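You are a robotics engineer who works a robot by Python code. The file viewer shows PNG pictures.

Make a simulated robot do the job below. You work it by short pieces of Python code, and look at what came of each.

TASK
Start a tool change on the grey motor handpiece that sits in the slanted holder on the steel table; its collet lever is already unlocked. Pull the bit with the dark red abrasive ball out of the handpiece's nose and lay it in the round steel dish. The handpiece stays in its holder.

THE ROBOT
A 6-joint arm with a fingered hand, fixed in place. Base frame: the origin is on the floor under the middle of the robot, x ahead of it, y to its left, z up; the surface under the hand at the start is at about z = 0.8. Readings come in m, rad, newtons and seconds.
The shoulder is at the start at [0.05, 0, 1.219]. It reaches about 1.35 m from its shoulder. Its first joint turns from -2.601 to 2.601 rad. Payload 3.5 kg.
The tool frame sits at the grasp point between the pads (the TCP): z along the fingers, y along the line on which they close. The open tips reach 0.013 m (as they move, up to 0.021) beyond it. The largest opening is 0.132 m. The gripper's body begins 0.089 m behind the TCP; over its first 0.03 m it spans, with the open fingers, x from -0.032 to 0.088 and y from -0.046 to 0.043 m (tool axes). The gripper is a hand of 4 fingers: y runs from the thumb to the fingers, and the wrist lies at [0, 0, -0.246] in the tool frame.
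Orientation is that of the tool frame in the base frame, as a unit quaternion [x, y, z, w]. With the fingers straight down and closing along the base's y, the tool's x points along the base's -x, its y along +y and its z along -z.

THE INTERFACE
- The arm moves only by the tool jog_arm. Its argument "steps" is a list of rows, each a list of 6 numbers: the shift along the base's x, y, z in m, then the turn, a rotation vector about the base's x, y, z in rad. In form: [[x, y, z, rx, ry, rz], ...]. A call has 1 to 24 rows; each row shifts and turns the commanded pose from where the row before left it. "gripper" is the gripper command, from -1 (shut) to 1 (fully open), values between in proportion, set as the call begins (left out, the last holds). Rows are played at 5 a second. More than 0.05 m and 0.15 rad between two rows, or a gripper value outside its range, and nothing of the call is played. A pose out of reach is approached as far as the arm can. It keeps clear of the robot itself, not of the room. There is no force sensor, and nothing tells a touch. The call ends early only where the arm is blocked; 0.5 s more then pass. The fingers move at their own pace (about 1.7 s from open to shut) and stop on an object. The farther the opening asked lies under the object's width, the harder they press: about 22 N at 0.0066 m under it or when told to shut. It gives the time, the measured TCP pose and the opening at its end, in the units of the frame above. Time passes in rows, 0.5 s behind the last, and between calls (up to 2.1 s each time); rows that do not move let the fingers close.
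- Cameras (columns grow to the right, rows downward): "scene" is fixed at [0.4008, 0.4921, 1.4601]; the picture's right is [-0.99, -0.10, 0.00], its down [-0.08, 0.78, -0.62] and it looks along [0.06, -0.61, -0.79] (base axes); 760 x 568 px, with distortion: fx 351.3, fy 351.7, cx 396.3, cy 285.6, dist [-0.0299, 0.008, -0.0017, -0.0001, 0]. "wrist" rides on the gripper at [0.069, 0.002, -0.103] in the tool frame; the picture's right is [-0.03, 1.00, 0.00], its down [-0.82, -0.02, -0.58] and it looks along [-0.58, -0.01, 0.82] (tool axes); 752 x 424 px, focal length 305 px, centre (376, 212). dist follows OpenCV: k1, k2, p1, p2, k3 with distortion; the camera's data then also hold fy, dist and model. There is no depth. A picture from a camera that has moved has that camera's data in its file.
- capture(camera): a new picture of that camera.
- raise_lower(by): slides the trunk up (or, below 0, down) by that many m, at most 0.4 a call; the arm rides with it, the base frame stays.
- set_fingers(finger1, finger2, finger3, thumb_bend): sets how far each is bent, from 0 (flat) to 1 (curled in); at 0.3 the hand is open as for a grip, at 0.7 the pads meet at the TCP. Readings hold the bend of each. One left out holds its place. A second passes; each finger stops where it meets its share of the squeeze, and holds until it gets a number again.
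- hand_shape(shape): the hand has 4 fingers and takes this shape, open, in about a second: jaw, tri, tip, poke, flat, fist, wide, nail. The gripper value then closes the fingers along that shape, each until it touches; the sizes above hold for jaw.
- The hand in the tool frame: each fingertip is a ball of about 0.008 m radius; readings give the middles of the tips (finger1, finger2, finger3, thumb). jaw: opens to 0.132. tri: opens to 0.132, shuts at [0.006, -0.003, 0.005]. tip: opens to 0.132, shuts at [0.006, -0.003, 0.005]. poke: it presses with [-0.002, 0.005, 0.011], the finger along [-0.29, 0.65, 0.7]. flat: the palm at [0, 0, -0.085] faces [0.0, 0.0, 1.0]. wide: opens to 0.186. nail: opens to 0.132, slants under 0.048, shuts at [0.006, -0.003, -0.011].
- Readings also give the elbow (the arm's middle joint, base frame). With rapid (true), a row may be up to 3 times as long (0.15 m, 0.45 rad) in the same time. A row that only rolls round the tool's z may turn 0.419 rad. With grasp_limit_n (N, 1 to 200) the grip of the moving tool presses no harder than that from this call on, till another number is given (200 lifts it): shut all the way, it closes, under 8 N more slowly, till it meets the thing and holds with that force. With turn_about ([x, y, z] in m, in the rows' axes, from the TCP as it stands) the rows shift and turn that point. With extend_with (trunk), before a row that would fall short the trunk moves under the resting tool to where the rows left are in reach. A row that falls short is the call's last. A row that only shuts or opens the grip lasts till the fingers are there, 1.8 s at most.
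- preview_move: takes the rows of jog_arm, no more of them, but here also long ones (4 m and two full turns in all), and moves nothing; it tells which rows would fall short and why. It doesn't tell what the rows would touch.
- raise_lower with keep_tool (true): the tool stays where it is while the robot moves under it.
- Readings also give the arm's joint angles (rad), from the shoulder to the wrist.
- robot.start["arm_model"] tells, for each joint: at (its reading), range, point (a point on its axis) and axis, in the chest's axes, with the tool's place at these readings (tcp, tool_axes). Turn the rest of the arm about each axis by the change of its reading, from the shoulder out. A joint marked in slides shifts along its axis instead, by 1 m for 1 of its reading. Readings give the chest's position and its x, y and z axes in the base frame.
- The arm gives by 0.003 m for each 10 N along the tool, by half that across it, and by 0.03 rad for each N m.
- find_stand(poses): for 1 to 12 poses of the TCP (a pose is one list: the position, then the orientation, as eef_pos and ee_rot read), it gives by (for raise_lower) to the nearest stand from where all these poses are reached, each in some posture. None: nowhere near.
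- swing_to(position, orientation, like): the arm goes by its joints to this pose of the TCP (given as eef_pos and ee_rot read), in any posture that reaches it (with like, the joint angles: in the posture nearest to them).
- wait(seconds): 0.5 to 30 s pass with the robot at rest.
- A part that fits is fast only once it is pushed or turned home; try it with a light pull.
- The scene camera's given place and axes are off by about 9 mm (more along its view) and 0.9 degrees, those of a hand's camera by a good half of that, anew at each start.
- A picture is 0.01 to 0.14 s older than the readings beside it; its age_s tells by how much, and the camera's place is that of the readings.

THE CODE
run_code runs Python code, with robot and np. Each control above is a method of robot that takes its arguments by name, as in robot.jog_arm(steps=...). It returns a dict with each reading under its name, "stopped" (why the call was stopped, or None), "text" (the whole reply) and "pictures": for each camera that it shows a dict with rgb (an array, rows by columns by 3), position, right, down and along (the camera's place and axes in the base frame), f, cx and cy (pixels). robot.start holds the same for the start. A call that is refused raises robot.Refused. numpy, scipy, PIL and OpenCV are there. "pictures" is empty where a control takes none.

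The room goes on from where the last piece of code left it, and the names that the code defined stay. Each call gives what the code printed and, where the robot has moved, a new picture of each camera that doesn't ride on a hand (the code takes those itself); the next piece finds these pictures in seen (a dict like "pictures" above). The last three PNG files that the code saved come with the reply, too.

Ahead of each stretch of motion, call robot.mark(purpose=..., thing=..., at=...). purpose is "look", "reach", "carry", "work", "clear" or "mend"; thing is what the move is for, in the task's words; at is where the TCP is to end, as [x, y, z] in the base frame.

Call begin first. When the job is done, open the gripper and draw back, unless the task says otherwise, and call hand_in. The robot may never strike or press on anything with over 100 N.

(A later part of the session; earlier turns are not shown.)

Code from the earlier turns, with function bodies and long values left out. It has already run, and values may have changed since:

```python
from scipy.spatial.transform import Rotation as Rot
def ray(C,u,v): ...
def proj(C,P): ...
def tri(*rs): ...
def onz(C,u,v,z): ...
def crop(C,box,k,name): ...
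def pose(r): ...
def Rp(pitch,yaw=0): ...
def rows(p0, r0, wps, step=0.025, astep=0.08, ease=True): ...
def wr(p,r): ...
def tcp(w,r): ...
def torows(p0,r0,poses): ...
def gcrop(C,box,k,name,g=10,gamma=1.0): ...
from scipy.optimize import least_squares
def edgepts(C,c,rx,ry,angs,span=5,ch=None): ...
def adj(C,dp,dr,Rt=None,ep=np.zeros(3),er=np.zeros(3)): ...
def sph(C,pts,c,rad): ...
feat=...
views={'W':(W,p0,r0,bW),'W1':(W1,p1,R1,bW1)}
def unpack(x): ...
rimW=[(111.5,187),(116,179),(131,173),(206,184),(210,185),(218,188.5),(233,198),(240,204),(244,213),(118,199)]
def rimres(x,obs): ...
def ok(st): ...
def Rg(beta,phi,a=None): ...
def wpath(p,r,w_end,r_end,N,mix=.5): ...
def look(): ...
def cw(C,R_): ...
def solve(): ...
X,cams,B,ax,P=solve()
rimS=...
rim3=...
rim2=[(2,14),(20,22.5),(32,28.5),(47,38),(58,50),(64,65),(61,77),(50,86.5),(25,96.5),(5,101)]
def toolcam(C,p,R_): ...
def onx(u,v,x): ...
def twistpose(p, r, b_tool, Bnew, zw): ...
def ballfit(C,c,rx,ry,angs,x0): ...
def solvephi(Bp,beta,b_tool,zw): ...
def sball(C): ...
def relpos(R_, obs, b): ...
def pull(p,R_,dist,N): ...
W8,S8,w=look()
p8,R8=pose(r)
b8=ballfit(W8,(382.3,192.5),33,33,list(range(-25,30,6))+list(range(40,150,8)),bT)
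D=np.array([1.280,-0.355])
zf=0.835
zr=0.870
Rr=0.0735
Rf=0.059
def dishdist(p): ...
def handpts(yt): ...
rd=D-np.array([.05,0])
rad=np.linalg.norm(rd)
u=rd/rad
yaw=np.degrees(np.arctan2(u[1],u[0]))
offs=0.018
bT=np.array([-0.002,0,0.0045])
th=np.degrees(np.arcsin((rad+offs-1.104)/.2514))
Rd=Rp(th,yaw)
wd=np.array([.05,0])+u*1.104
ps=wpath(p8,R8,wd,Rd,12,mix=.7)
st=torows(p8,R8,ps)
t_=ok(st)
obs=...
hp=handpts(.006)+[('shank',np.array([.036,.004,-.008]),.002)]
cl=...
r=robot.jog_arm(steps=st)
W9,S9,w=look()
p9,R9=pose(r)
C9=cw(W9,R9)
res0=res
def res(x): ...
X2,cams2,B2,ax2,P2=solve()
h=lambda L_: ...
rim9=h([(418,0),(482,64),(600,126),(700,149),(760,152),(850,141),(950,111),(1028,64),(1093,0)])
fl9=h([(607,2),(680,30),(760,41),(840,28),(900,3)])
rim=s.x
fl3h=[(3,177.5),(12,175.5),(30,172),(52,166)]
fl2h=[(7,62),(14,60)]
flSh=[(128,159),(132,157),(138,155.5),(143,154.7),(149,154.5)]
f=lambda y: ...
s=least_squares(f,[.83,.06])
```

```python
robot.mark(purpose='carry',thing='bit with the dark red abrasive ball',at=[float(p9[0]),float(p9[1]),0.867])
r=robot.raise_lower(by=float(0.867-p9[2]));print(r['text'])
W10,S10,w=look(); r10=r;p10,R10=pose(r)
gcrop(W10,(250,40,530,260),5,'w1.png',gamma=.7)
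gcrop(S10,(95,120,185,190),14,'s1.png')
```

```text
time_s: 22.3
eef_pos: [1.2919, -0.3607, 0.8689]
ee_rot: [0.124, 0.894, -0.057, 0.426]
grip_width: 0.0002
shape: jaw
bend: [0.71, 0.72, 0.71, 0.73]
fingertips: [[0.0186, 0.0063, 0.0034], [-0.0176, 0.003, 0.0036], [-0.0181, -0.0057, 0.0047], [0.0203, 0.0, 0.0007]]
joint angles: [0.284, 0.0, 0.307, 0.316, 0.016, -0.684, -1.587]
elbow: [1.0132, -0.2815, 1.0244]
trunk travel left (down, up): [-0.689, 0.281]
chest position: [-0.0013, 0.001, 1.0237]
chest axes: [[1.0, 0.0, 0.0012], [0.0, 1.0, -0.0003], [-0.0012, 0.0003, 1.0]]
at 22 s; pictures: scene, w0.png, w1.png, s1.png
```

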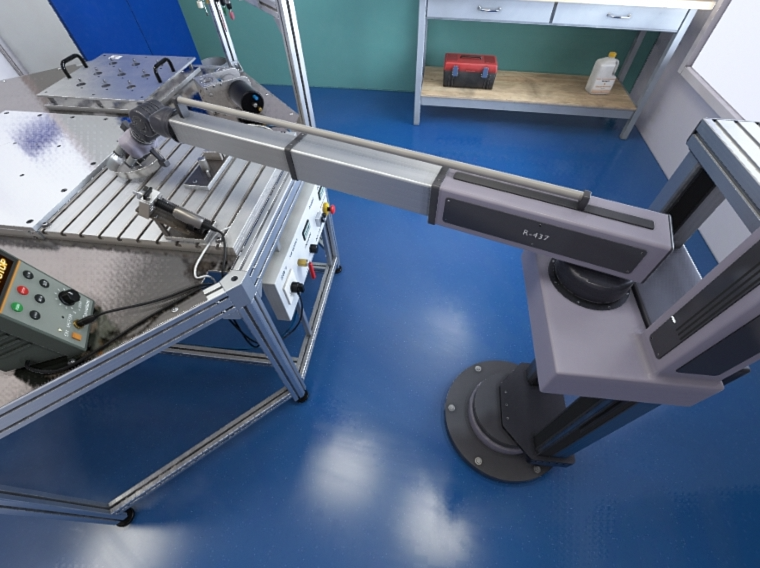

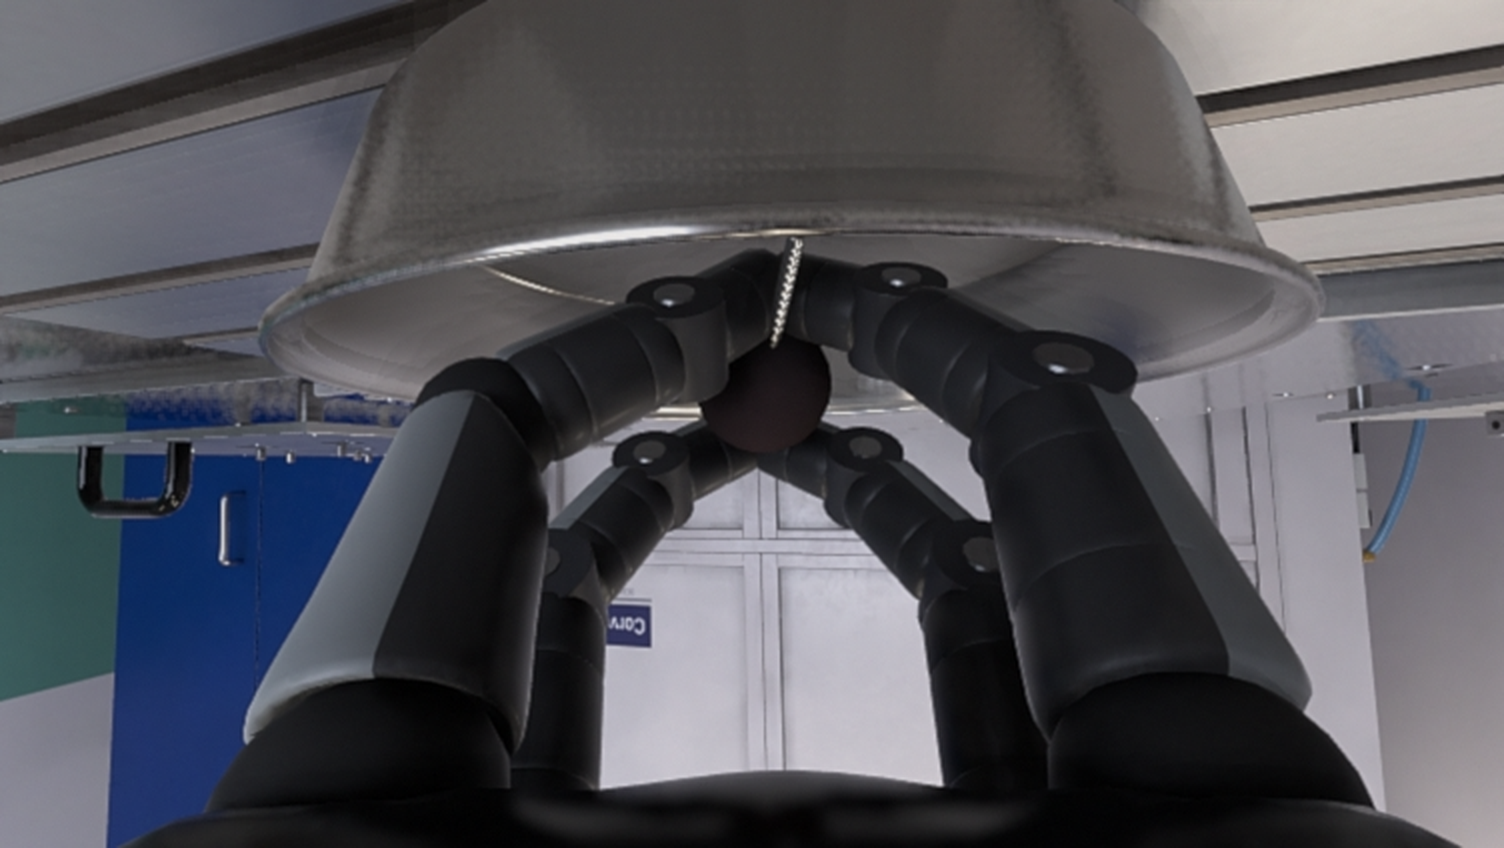

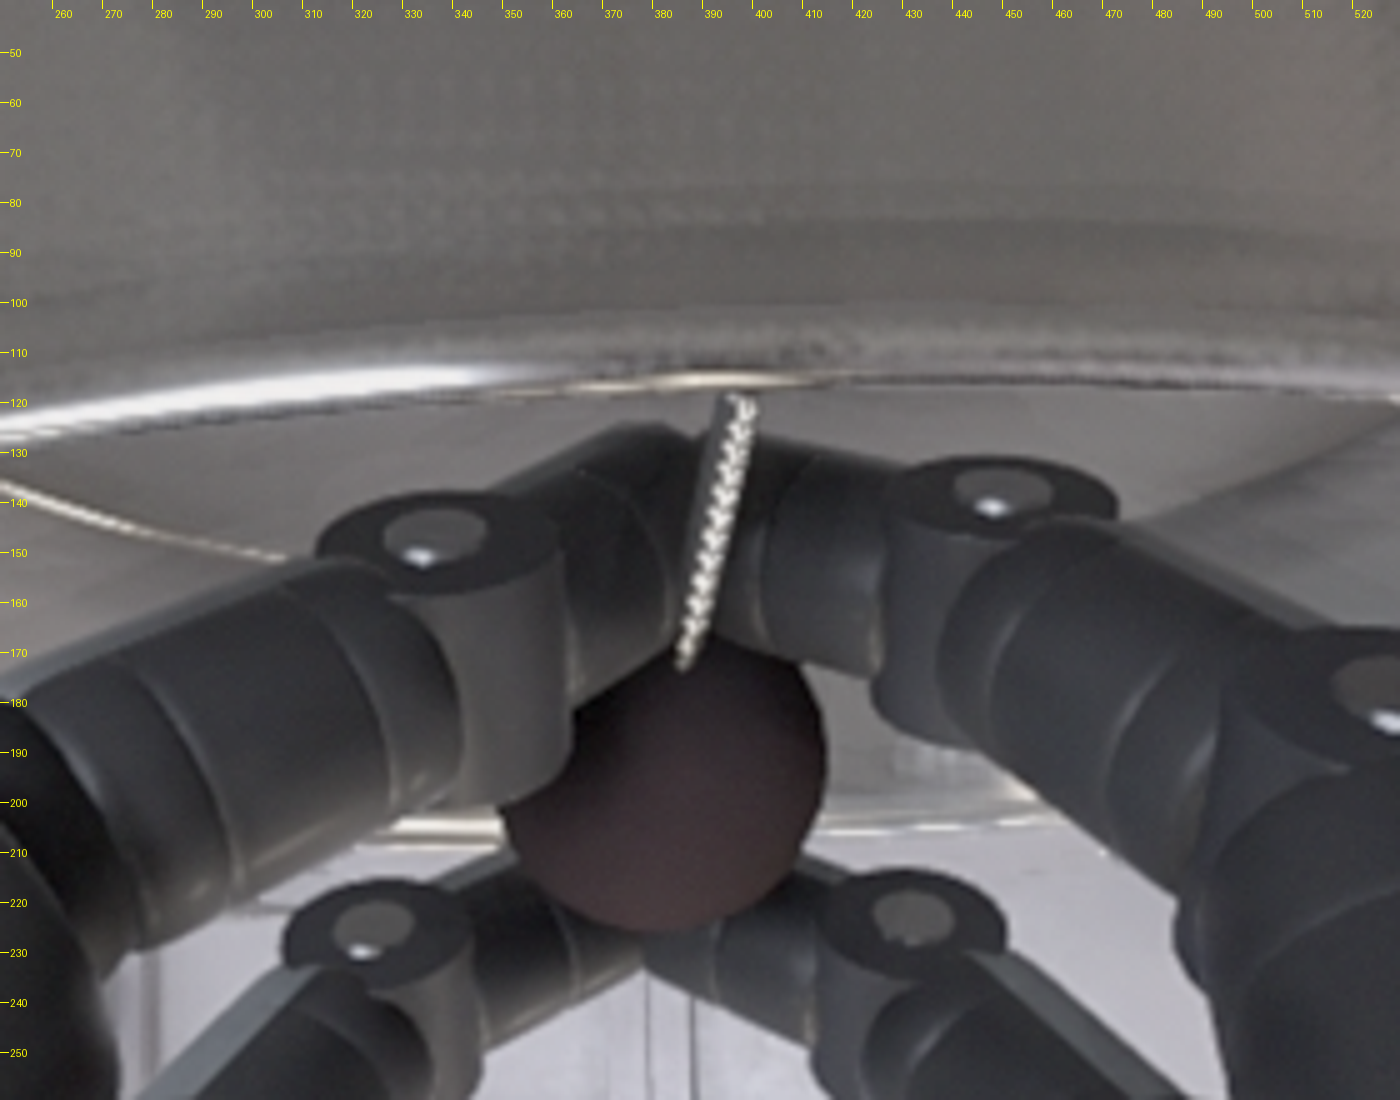

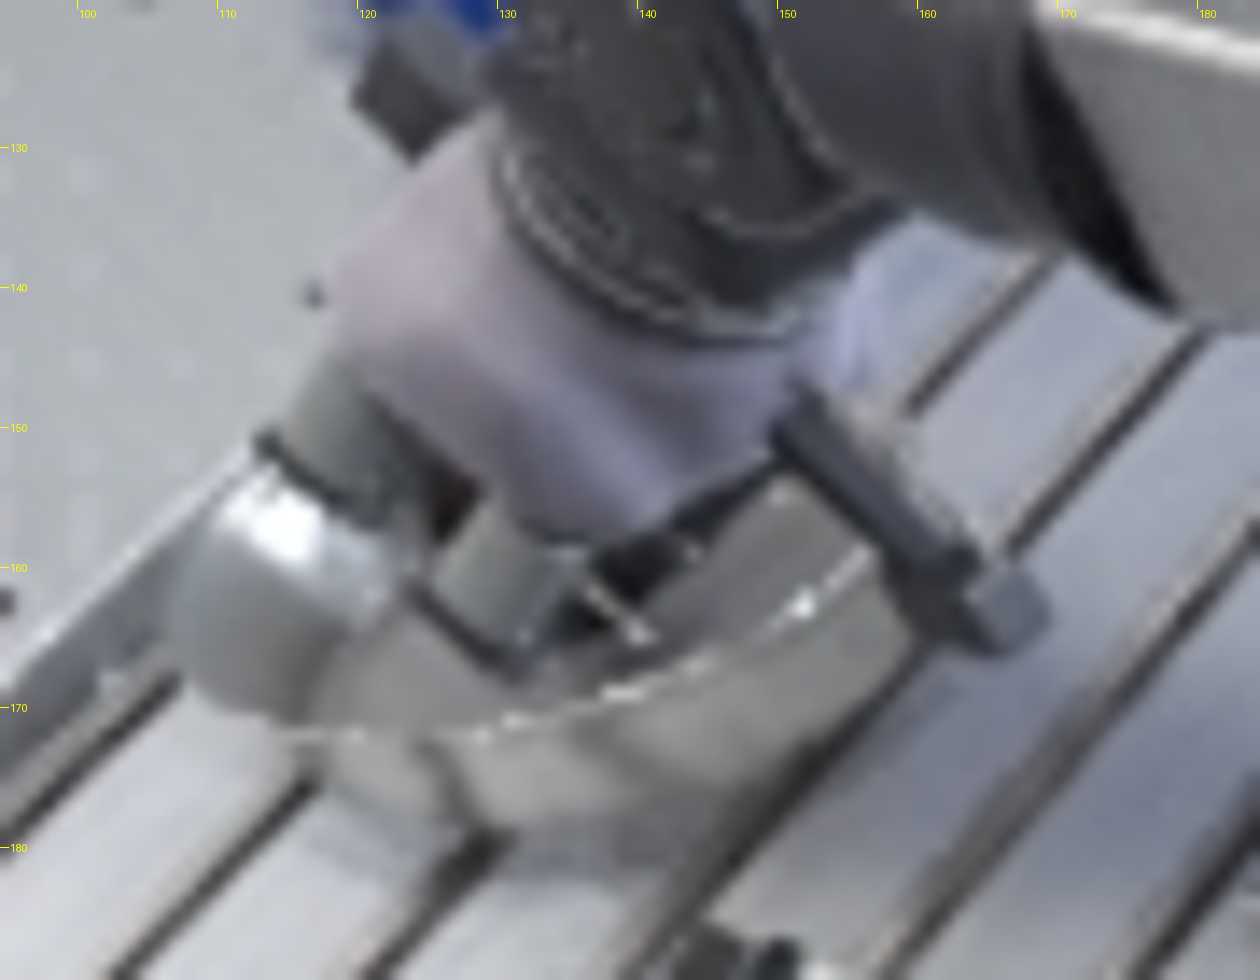

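```python
r=robot.wait(seconds=0.5);print(r['text'])
Wb=robot.capture(camera='wrist')['pictures']['wrist'];print(W9['position'],W10['position'],Wb['position'],W9['along'],W10['along'],Wb['along'])
print(np.abs(Wb['rgb'].astype(float)-W10['rgb']).mean())
C10=cw(Wb,R10)
rim10=h([(262,335),(275,305),(350,272),(480,245),(640,227),(800,221),(960,222),(1120,232),(1250,252),(1310,280),(1322,305),(1290,338),(1200,368),(330,382)])
s=least_squares(rimres,rim,args=([(C10,rim10)],),loss='soft_l1');print(s.x,np.round(s.fun,1),C10['position'])
D=rim[:2];zf=0.841;o={}
for n,q,ra in handpts(.006): o[n]=min(o.get(n,1),dishdist(p10+R10.apply(q))-ra)
print(o)
print([ (p10+R10.apply(t))[2]-.008 for t in r['fingertips']])
gcrop(S10,(100,70,420,260),4,'s1.png',g=20)
```

```text
time_s: 22.8
eef_pos: [1.2919, -0.3607, 0.8689]
ee_rot: [0.125, 0.894, -0.057, 0.426]
grip_width: 0.0002
shape: jaw
bend: [0.71, 0.72, 0.71, 0.73]
fingertips: [[0.0186, 0.0063, 0.0034], [-0.0176, 0.003, 0.0036], [-0.0181, -0.0057, 0.0047], [0.0203, 0.0, 0.0007]]
joint angles: [0.284, 0.0, 0.307, 0.316, 0.017, -0.684, -1.587]
elbow: [1.0132, -0.2815, 1.0244]
trunk travel left (down, up): [-0.689, 0.281]
chest position: [-0.0014, 0.001, 1.0236]
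chest axes: [[1.0, 0.0, 0.0013], [0.0, 1.0, -0.0004], [-0.0013, 0.0004, 1.0]]
[ 1.173  -0.3254  0.9657] [ 1.1716 -0.3251  0.8807] [ 1.1716 -0.3251  0.8807] [ 0.9561 -0.2845 -0.0712] [ 0.9566 -0.2839 -0.0656] [ 0.9566 -0.284  -0.0658]
2.798283194500201
[ 1.1684 -0.3283  0.8857  0.    ] [-0. -0. -0. -0. -0. -0. -0. -0. -0. -0. -0. -0. -0. -0.] [ 1.1684 -0.3283  0.8857]
{'dist': np.float64(0.0027519718573414467), 'mid': np.float64(0.010644825653593929), 'prox': np.float64(0.00964482565359393), 'cam': np.float64(0.02307279982007141), 'palm': np.float64(0.027471295964915515)}
[np.float64(0.8443405905115091), np.float64(0.8723056671573253), np.float64(0.8719680111914199), np.float64(0.844699110710401)]
at 23 s; pictures: scene, s1.png
```

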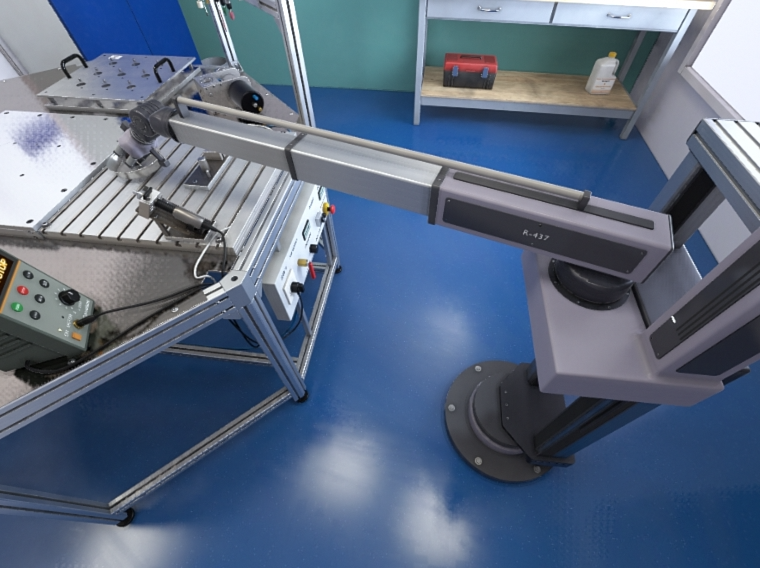

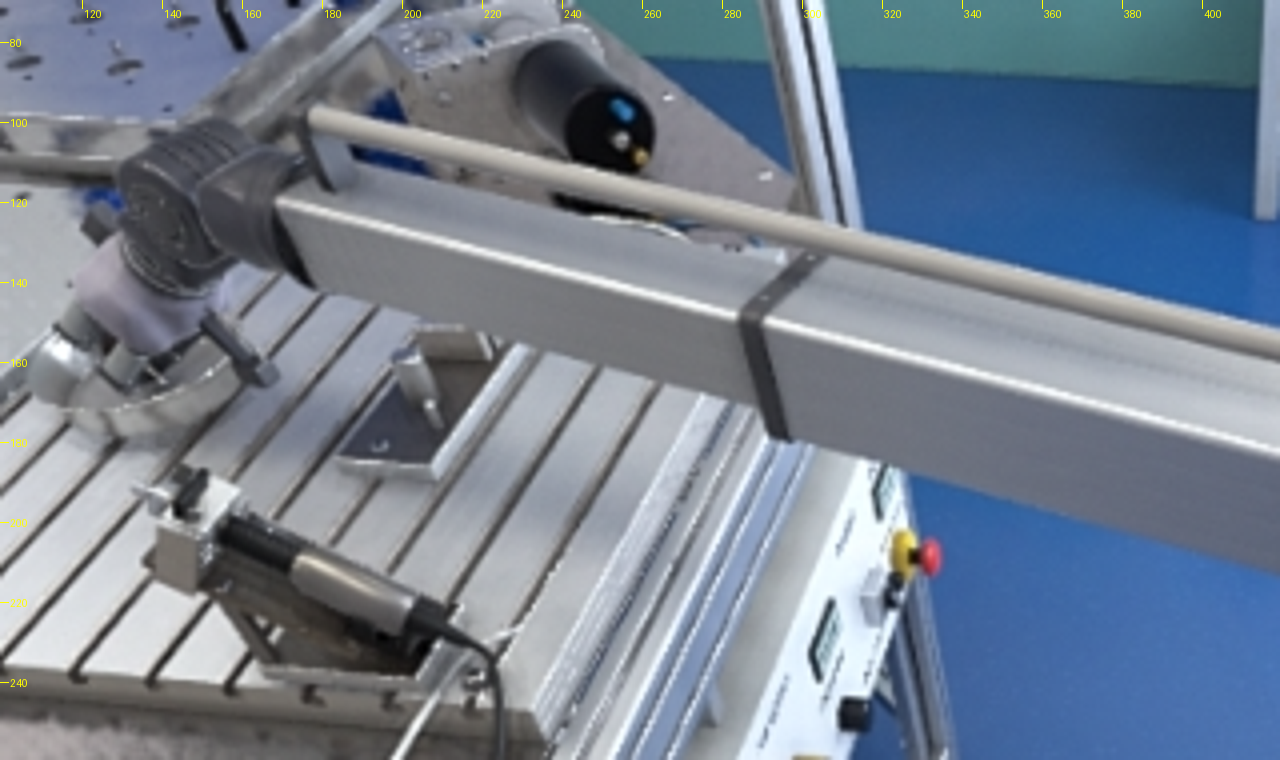

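```python
Rn=Rot.from_rotvec(np.cross(np.r_[u,0],[0,0,1])*0.012)*R10;pn=tcp(wr(p10,R10),Rn);print(pn-p10)
st=torows(p10,R10,[(pn,Rn)])+[[0]*6]*3;t_=ok(st);print(t_);assert t_.startswith('every')
robot.mark(purpose='clear',thing='bit with the dark red abrasive ball',at=[float(x) for x in pn])
r=robot.jog_arm(steps=st,gripper=-0.38);print(r['text'])
W11,S11,w=look(); r11=r;p11,R11=pose(r)
gcrop(S11,(95,120,185,190),14,'s1.png')
```

```text
[ 0.0018 -0.0005  0.0023]
every row is in reach
time_s: 24.1
eef_pos: [1.2929, -0.3603, 0.8707]
ee_rot: [0.124, 0.895, -0.056, 0.426]
grip_width: 0.0412
shape: jaw
bend: [0.59, 0.58, 0.63, 0.57]
fingertips: [[0.0183, 0.0257, 0.0033], [-0.0183, 0.0281, 0.0045], [-0.0176, -0.021, 0.003], [0.0178, -0.0263, 0.0034]]
joint angles: [0.284, 0.0, 0.307, 0.316, 0.017, -0.682, -1.587]
elbow: [1.0125, -0.2834, 1.0288]
joints allow a turn about the tool's z of: [4.538, -1.396]
trunk travel left (down, up): [-0.689, 0.281]
chest position: [0.0005, 0.0003, 1.025]
chest axes: [[1.0, 0.0, 0.0003], [0.0, 1.0, -0.0001], [-0.0003, 0.0001, 1.0]]
at 24 s; pictures: scene, w0.png, s1.png
```

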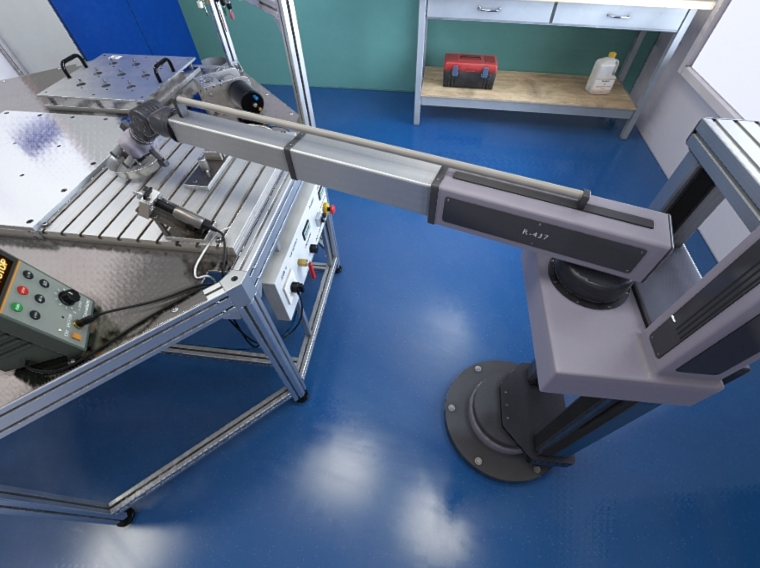

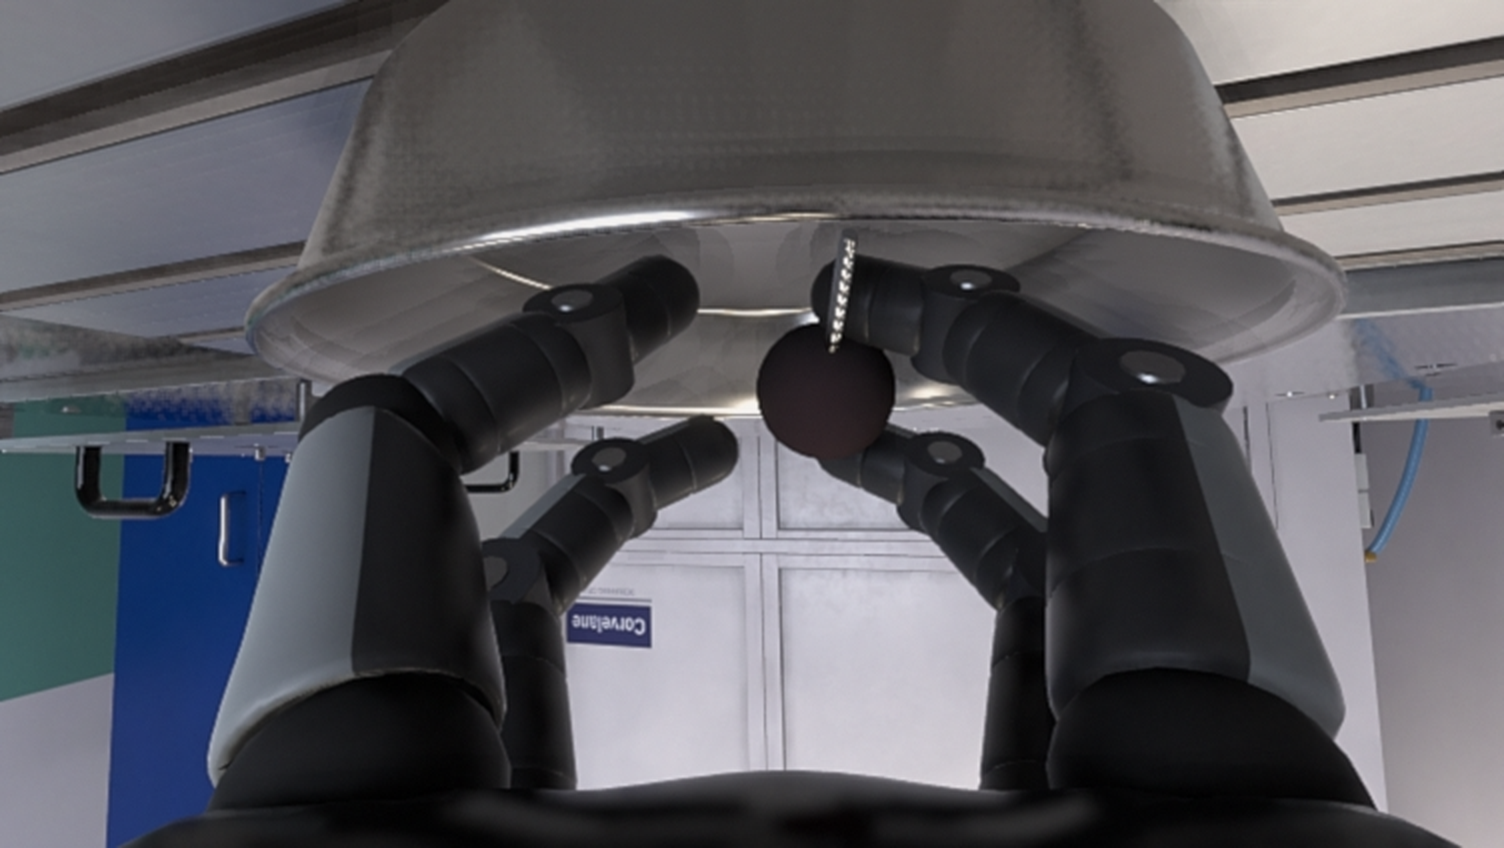

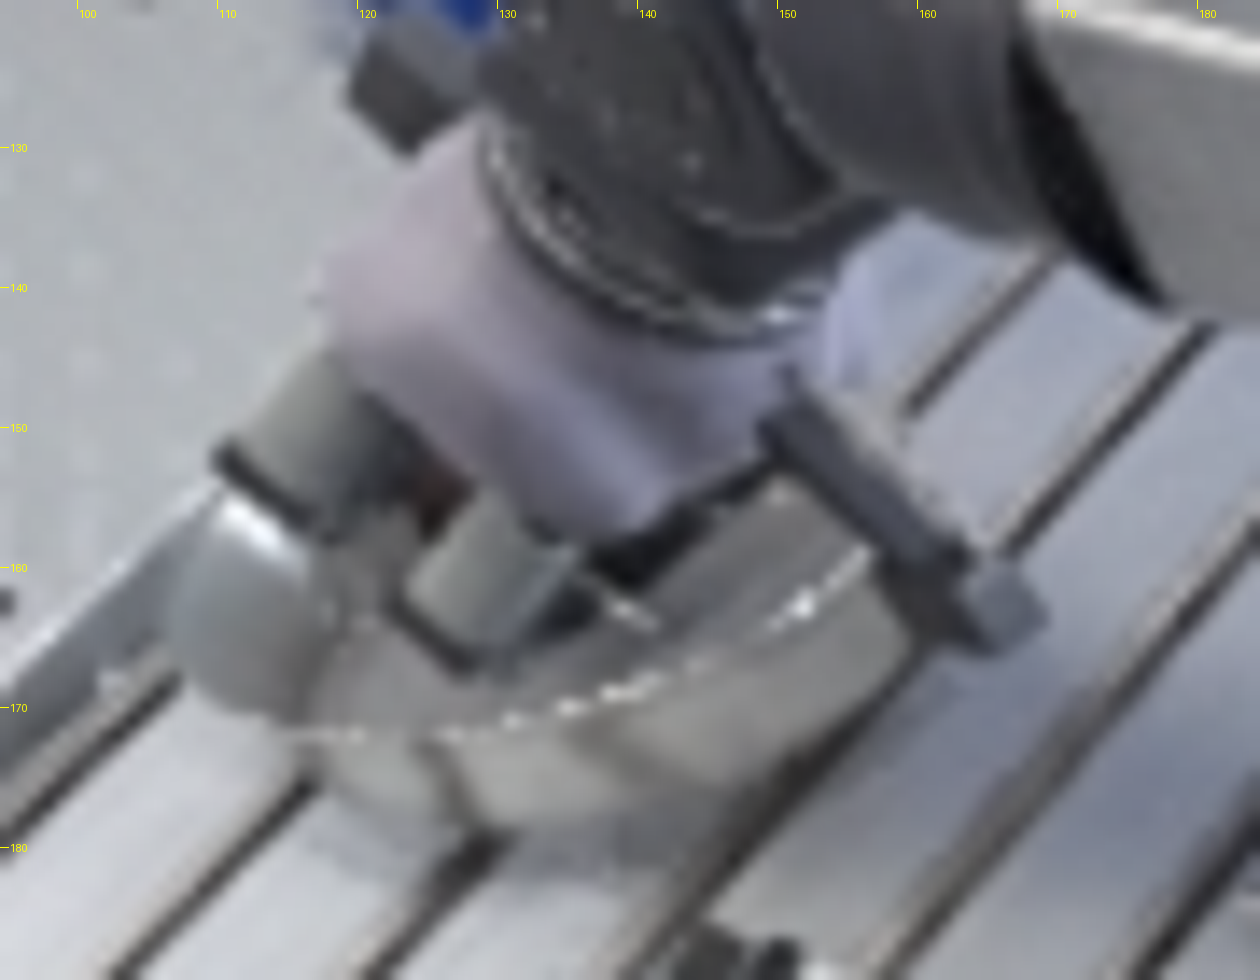

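```python
r=robot.wait(seconds=0.5);print(r['text'])
W12,S12,w=look(); r12=r;p12,R12=pose(r)
gcrop(W12,(280,80,560,280),5,'w1.png',gamma=.7)
gcrop(S12,(95,120,185,190),14,'s1.png')
```

```text
time_s: 25.1
eef_pos: [1.2921, -0.3625, 0.8716]
ee_rot: [0.126, 0.894, -0.056, 0.427]
grip_width: 0.0433
shape: jaw
bend: [0.54, 0.53, 0.57, 0.58]
fingertips: [[0.0182, 0.0341, 0.0061], [-0.0184, 0.036, 0.0064], [-0.0176, -0.0289, 0.0051], [0.019, -0.0288, 0.0056]]
joint angles: [0.286, 0.0, 0.307, 0.316, 0.021, -0.681, -1.588]
elbow: [1.0149, -0.2841, 1.0241]
trunk travel left (down, up): [-0.689, 0.281]
chest position: [0.0001, 0.0003, 1.0249]
chest axes: [[1.0, 0.0, 0.0008], [0.0, 1.0, -0.0001], [-0.0008, 0.0001, 1.0]]
at 25 s; pictures: scene, w0.png, w1.png, s1.png
```

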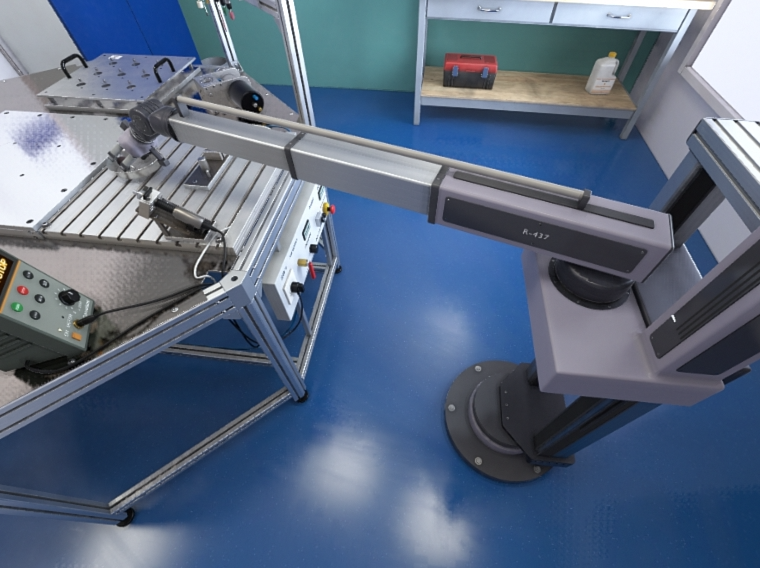

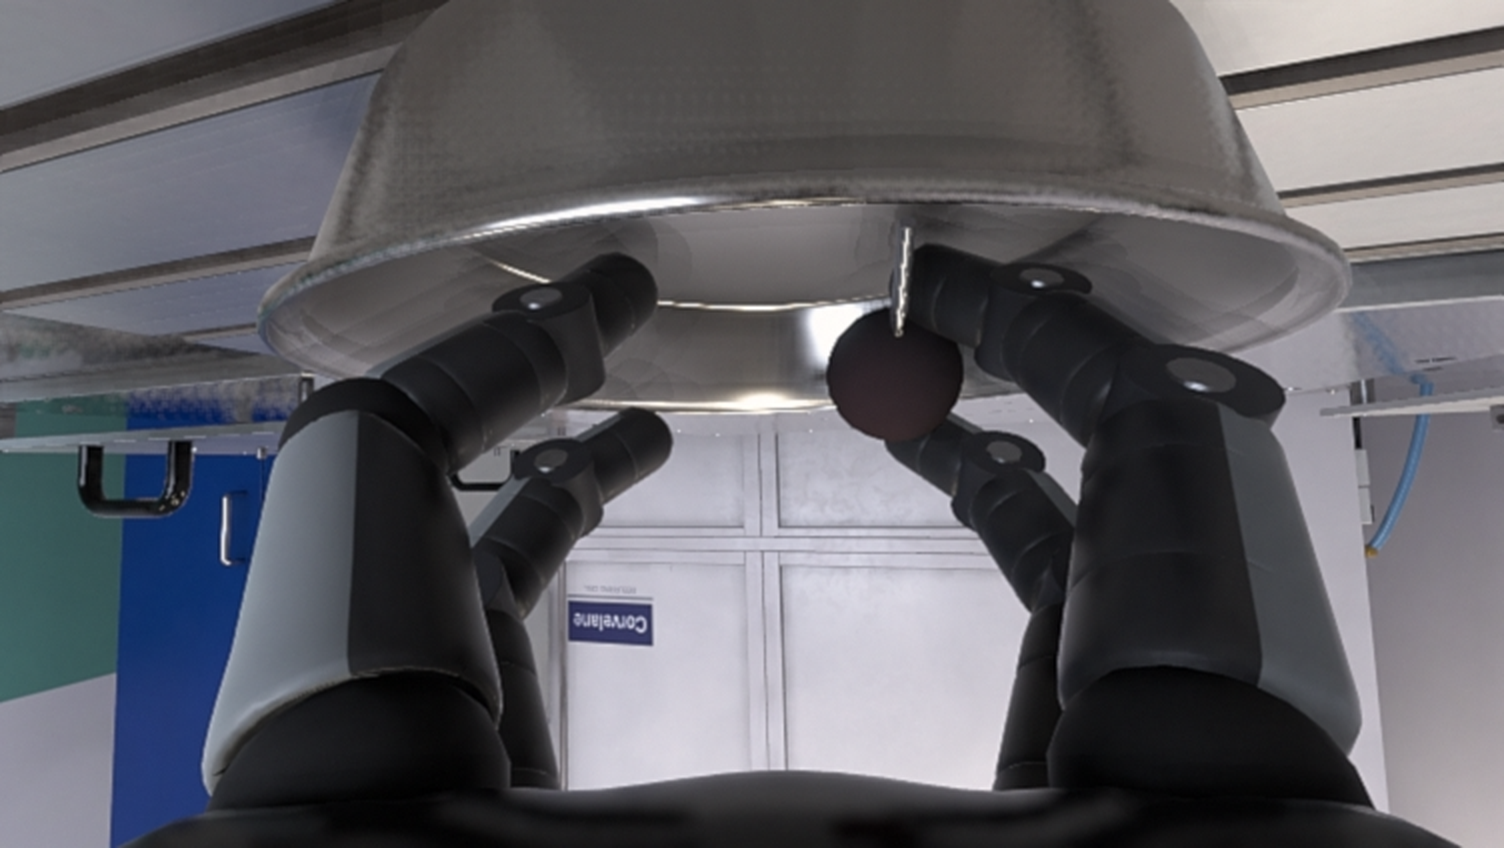

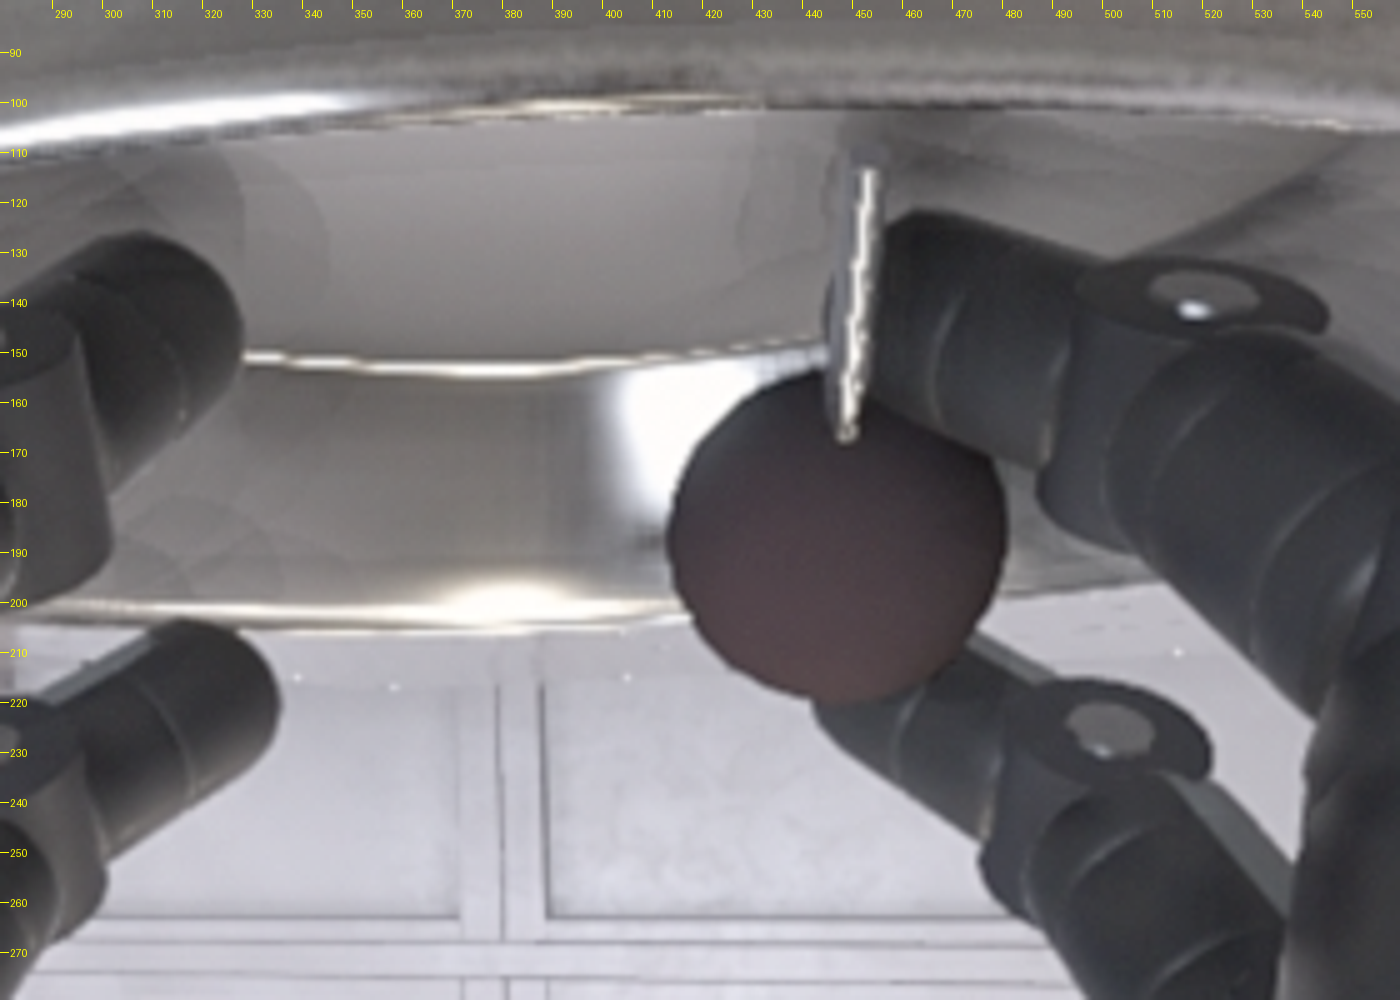

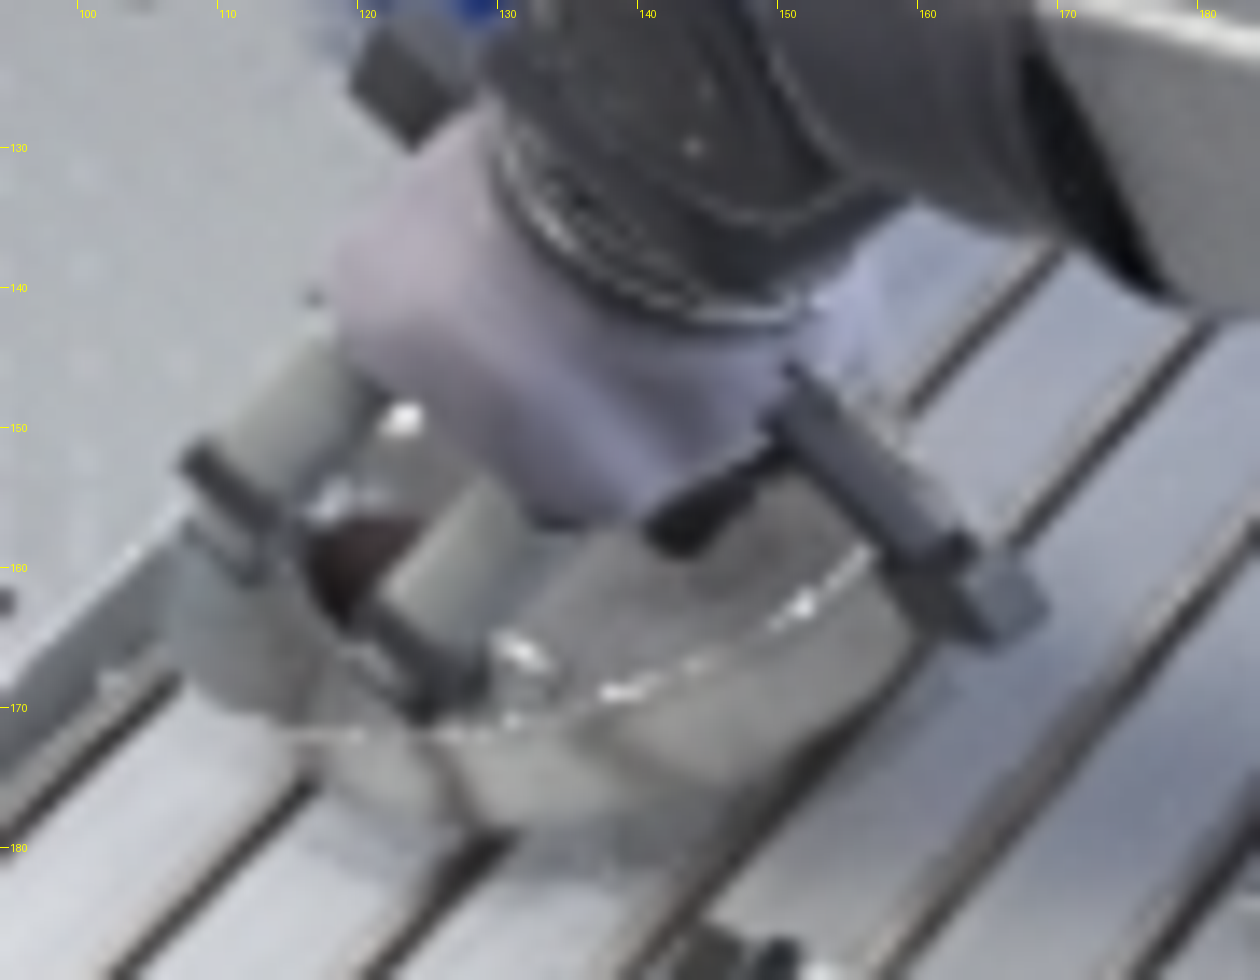

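```python
robot.mark(purpose='mend',thing='bit with the dark red abrasive ball',at=[float(x) for x in p12])
r=robot.set_fingers(finger2=0.66);print(r['text'])
W13,S13,w=look(); r13=r;p13,R13=pose(r)
gcrop(W13,(280,80,560,280),5,'w1.png',gamma=.7)
gcrop(S13,(95,120,185,190),14,'s1.png')
```

```text
time_s: 26.4
eef_pos: [1.2932, -0.3614, 0.871]
ee_rot: [0.126, 0.892, -0.056, 0.43]
grip_width: 0.0459
shape: fingers
bend: [0.55, 0.57, 0.57, 0.57]
fingertips: [[0.0174, 0.0318, 0.0049], [-0.018, 0.0269, 0.0082], [-0.0176, -0.0289, 0.0051], [0.0177, -0.028, 0.0052]]
joint angles: [0.284, 0.0, 0.307, 0.316, 0.019, -0.674, -1.585]
elbow: [1.0136, -0.2834, 1.0233]
trunk travel left (down, up): [-0.689, 0.281]
chest position: [-0.0003, 0.0012, 1.0237]
chest axes: [[1.0, 0.0, 0.0008], [0.0, 1.0, -0.0002], [-0.0008, 0.0002, 1.0]]
at 27 s; pictures: scene, w0.png, w1.png, s1.png
```

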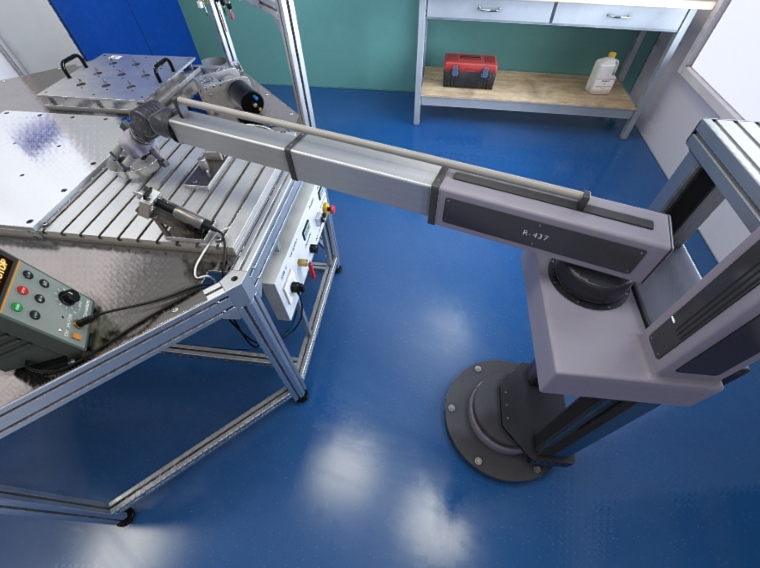

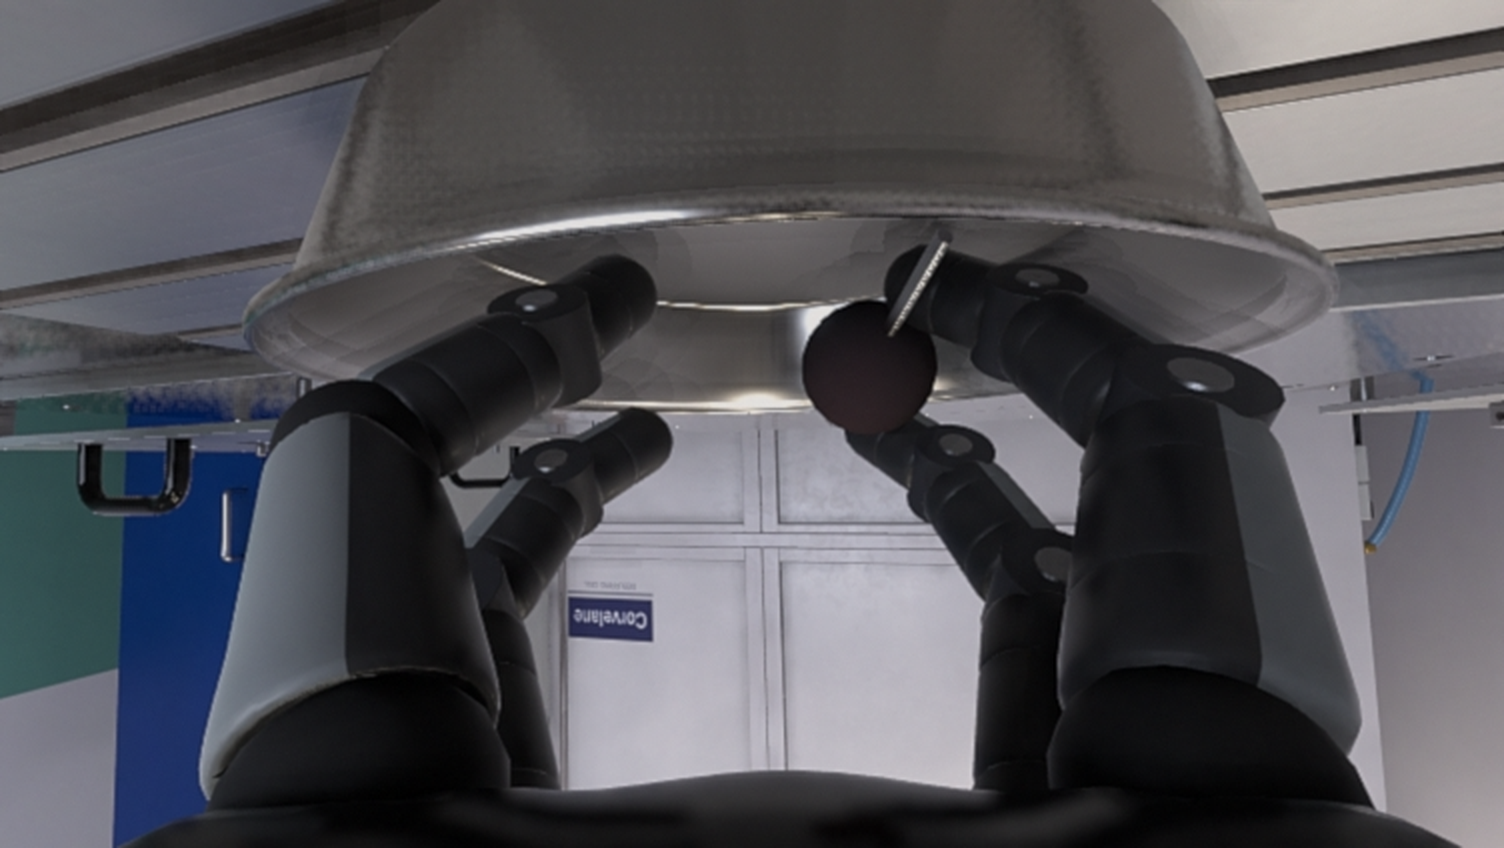

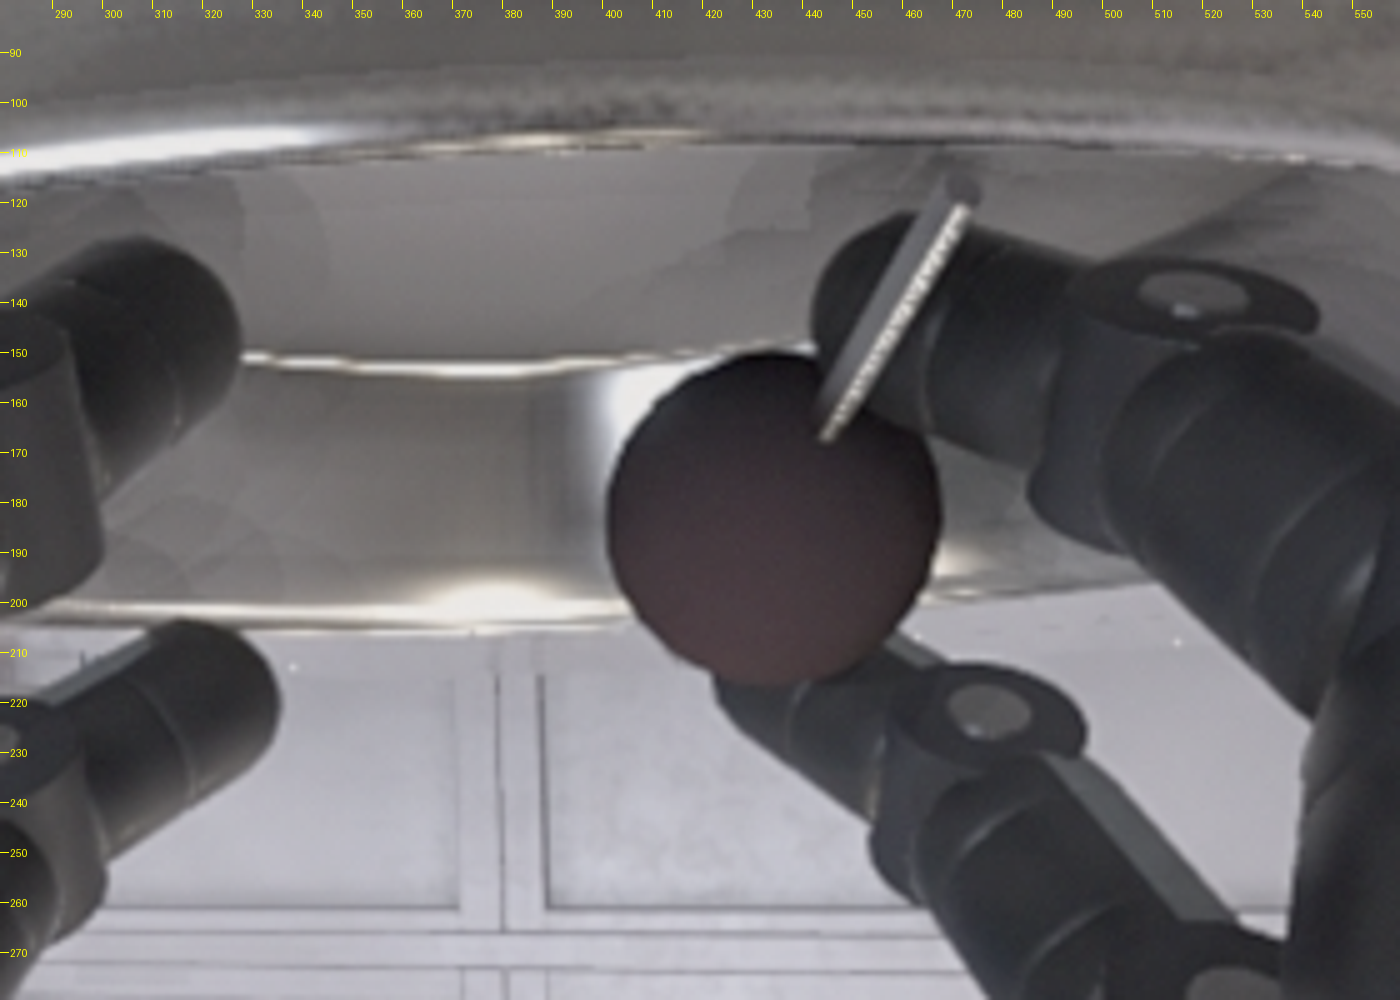

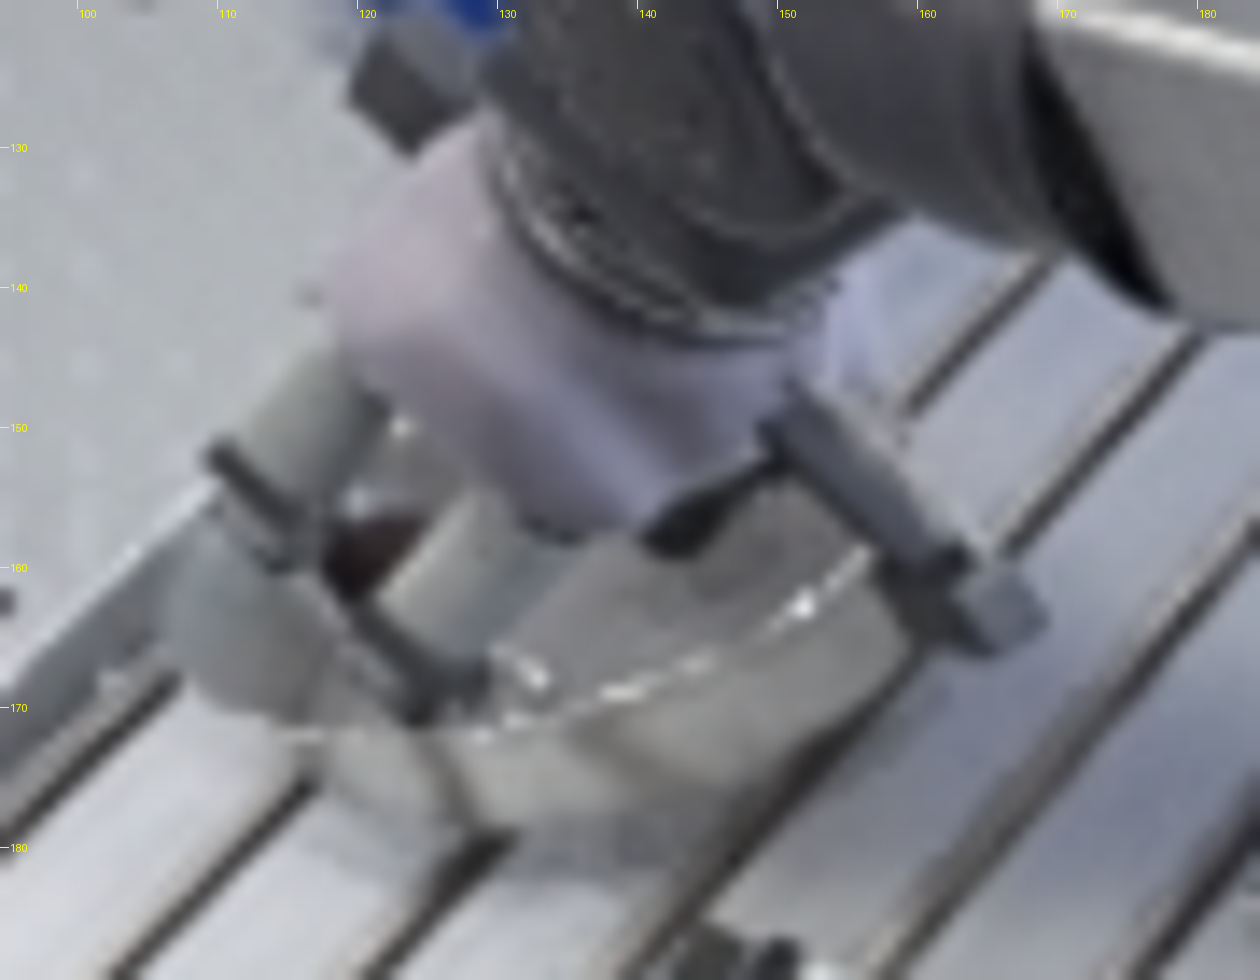

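```python
r=robot.set_fingers(finger2=0.37);print(r['text'])
W14,S14,w=look(); r14=r;p14,R14=pose(r)
gcrop(W14,(280,80,560,280),5,'w1.png',gamma=.7)
gcrop(S14,(95,120,185,190),14,'s1.png')
```

```text
time_s: 28.7
eef_pos: [1.2934, -0.3638, 0.8714]
ee_rot: [0.126, 0.892, -0.057, 0.43]
grip_width: 0.0475
shape: fingers
bend: [0.54, 0.38, 0.57, 0.57]
fingertips: [[0.0186, 0.034, 0.004], [-0.0175, 0.058, 0.0099], [-0.0176, -0.0289, 0.0051], [0.0177, -0.028, 0.0052]]
joint angles: [0.286, 0.0, 0.307, 0.316, 0.019, -0.674, -1.585]
elbow: [1.0129, -0.2834, 1.0217]
trunk travel left (down, up): [-0.689, 0.281]
chest position: [-0.0005, 0.001, 1.0238]
chest axes: [[1.0, 0.0, 0.001], [0.0, 1.0, -0.0001], [-0.001, 0.0001, 1.0]]
at 29 s; pictures: scene, w0.png, w1.png, s1.png
```

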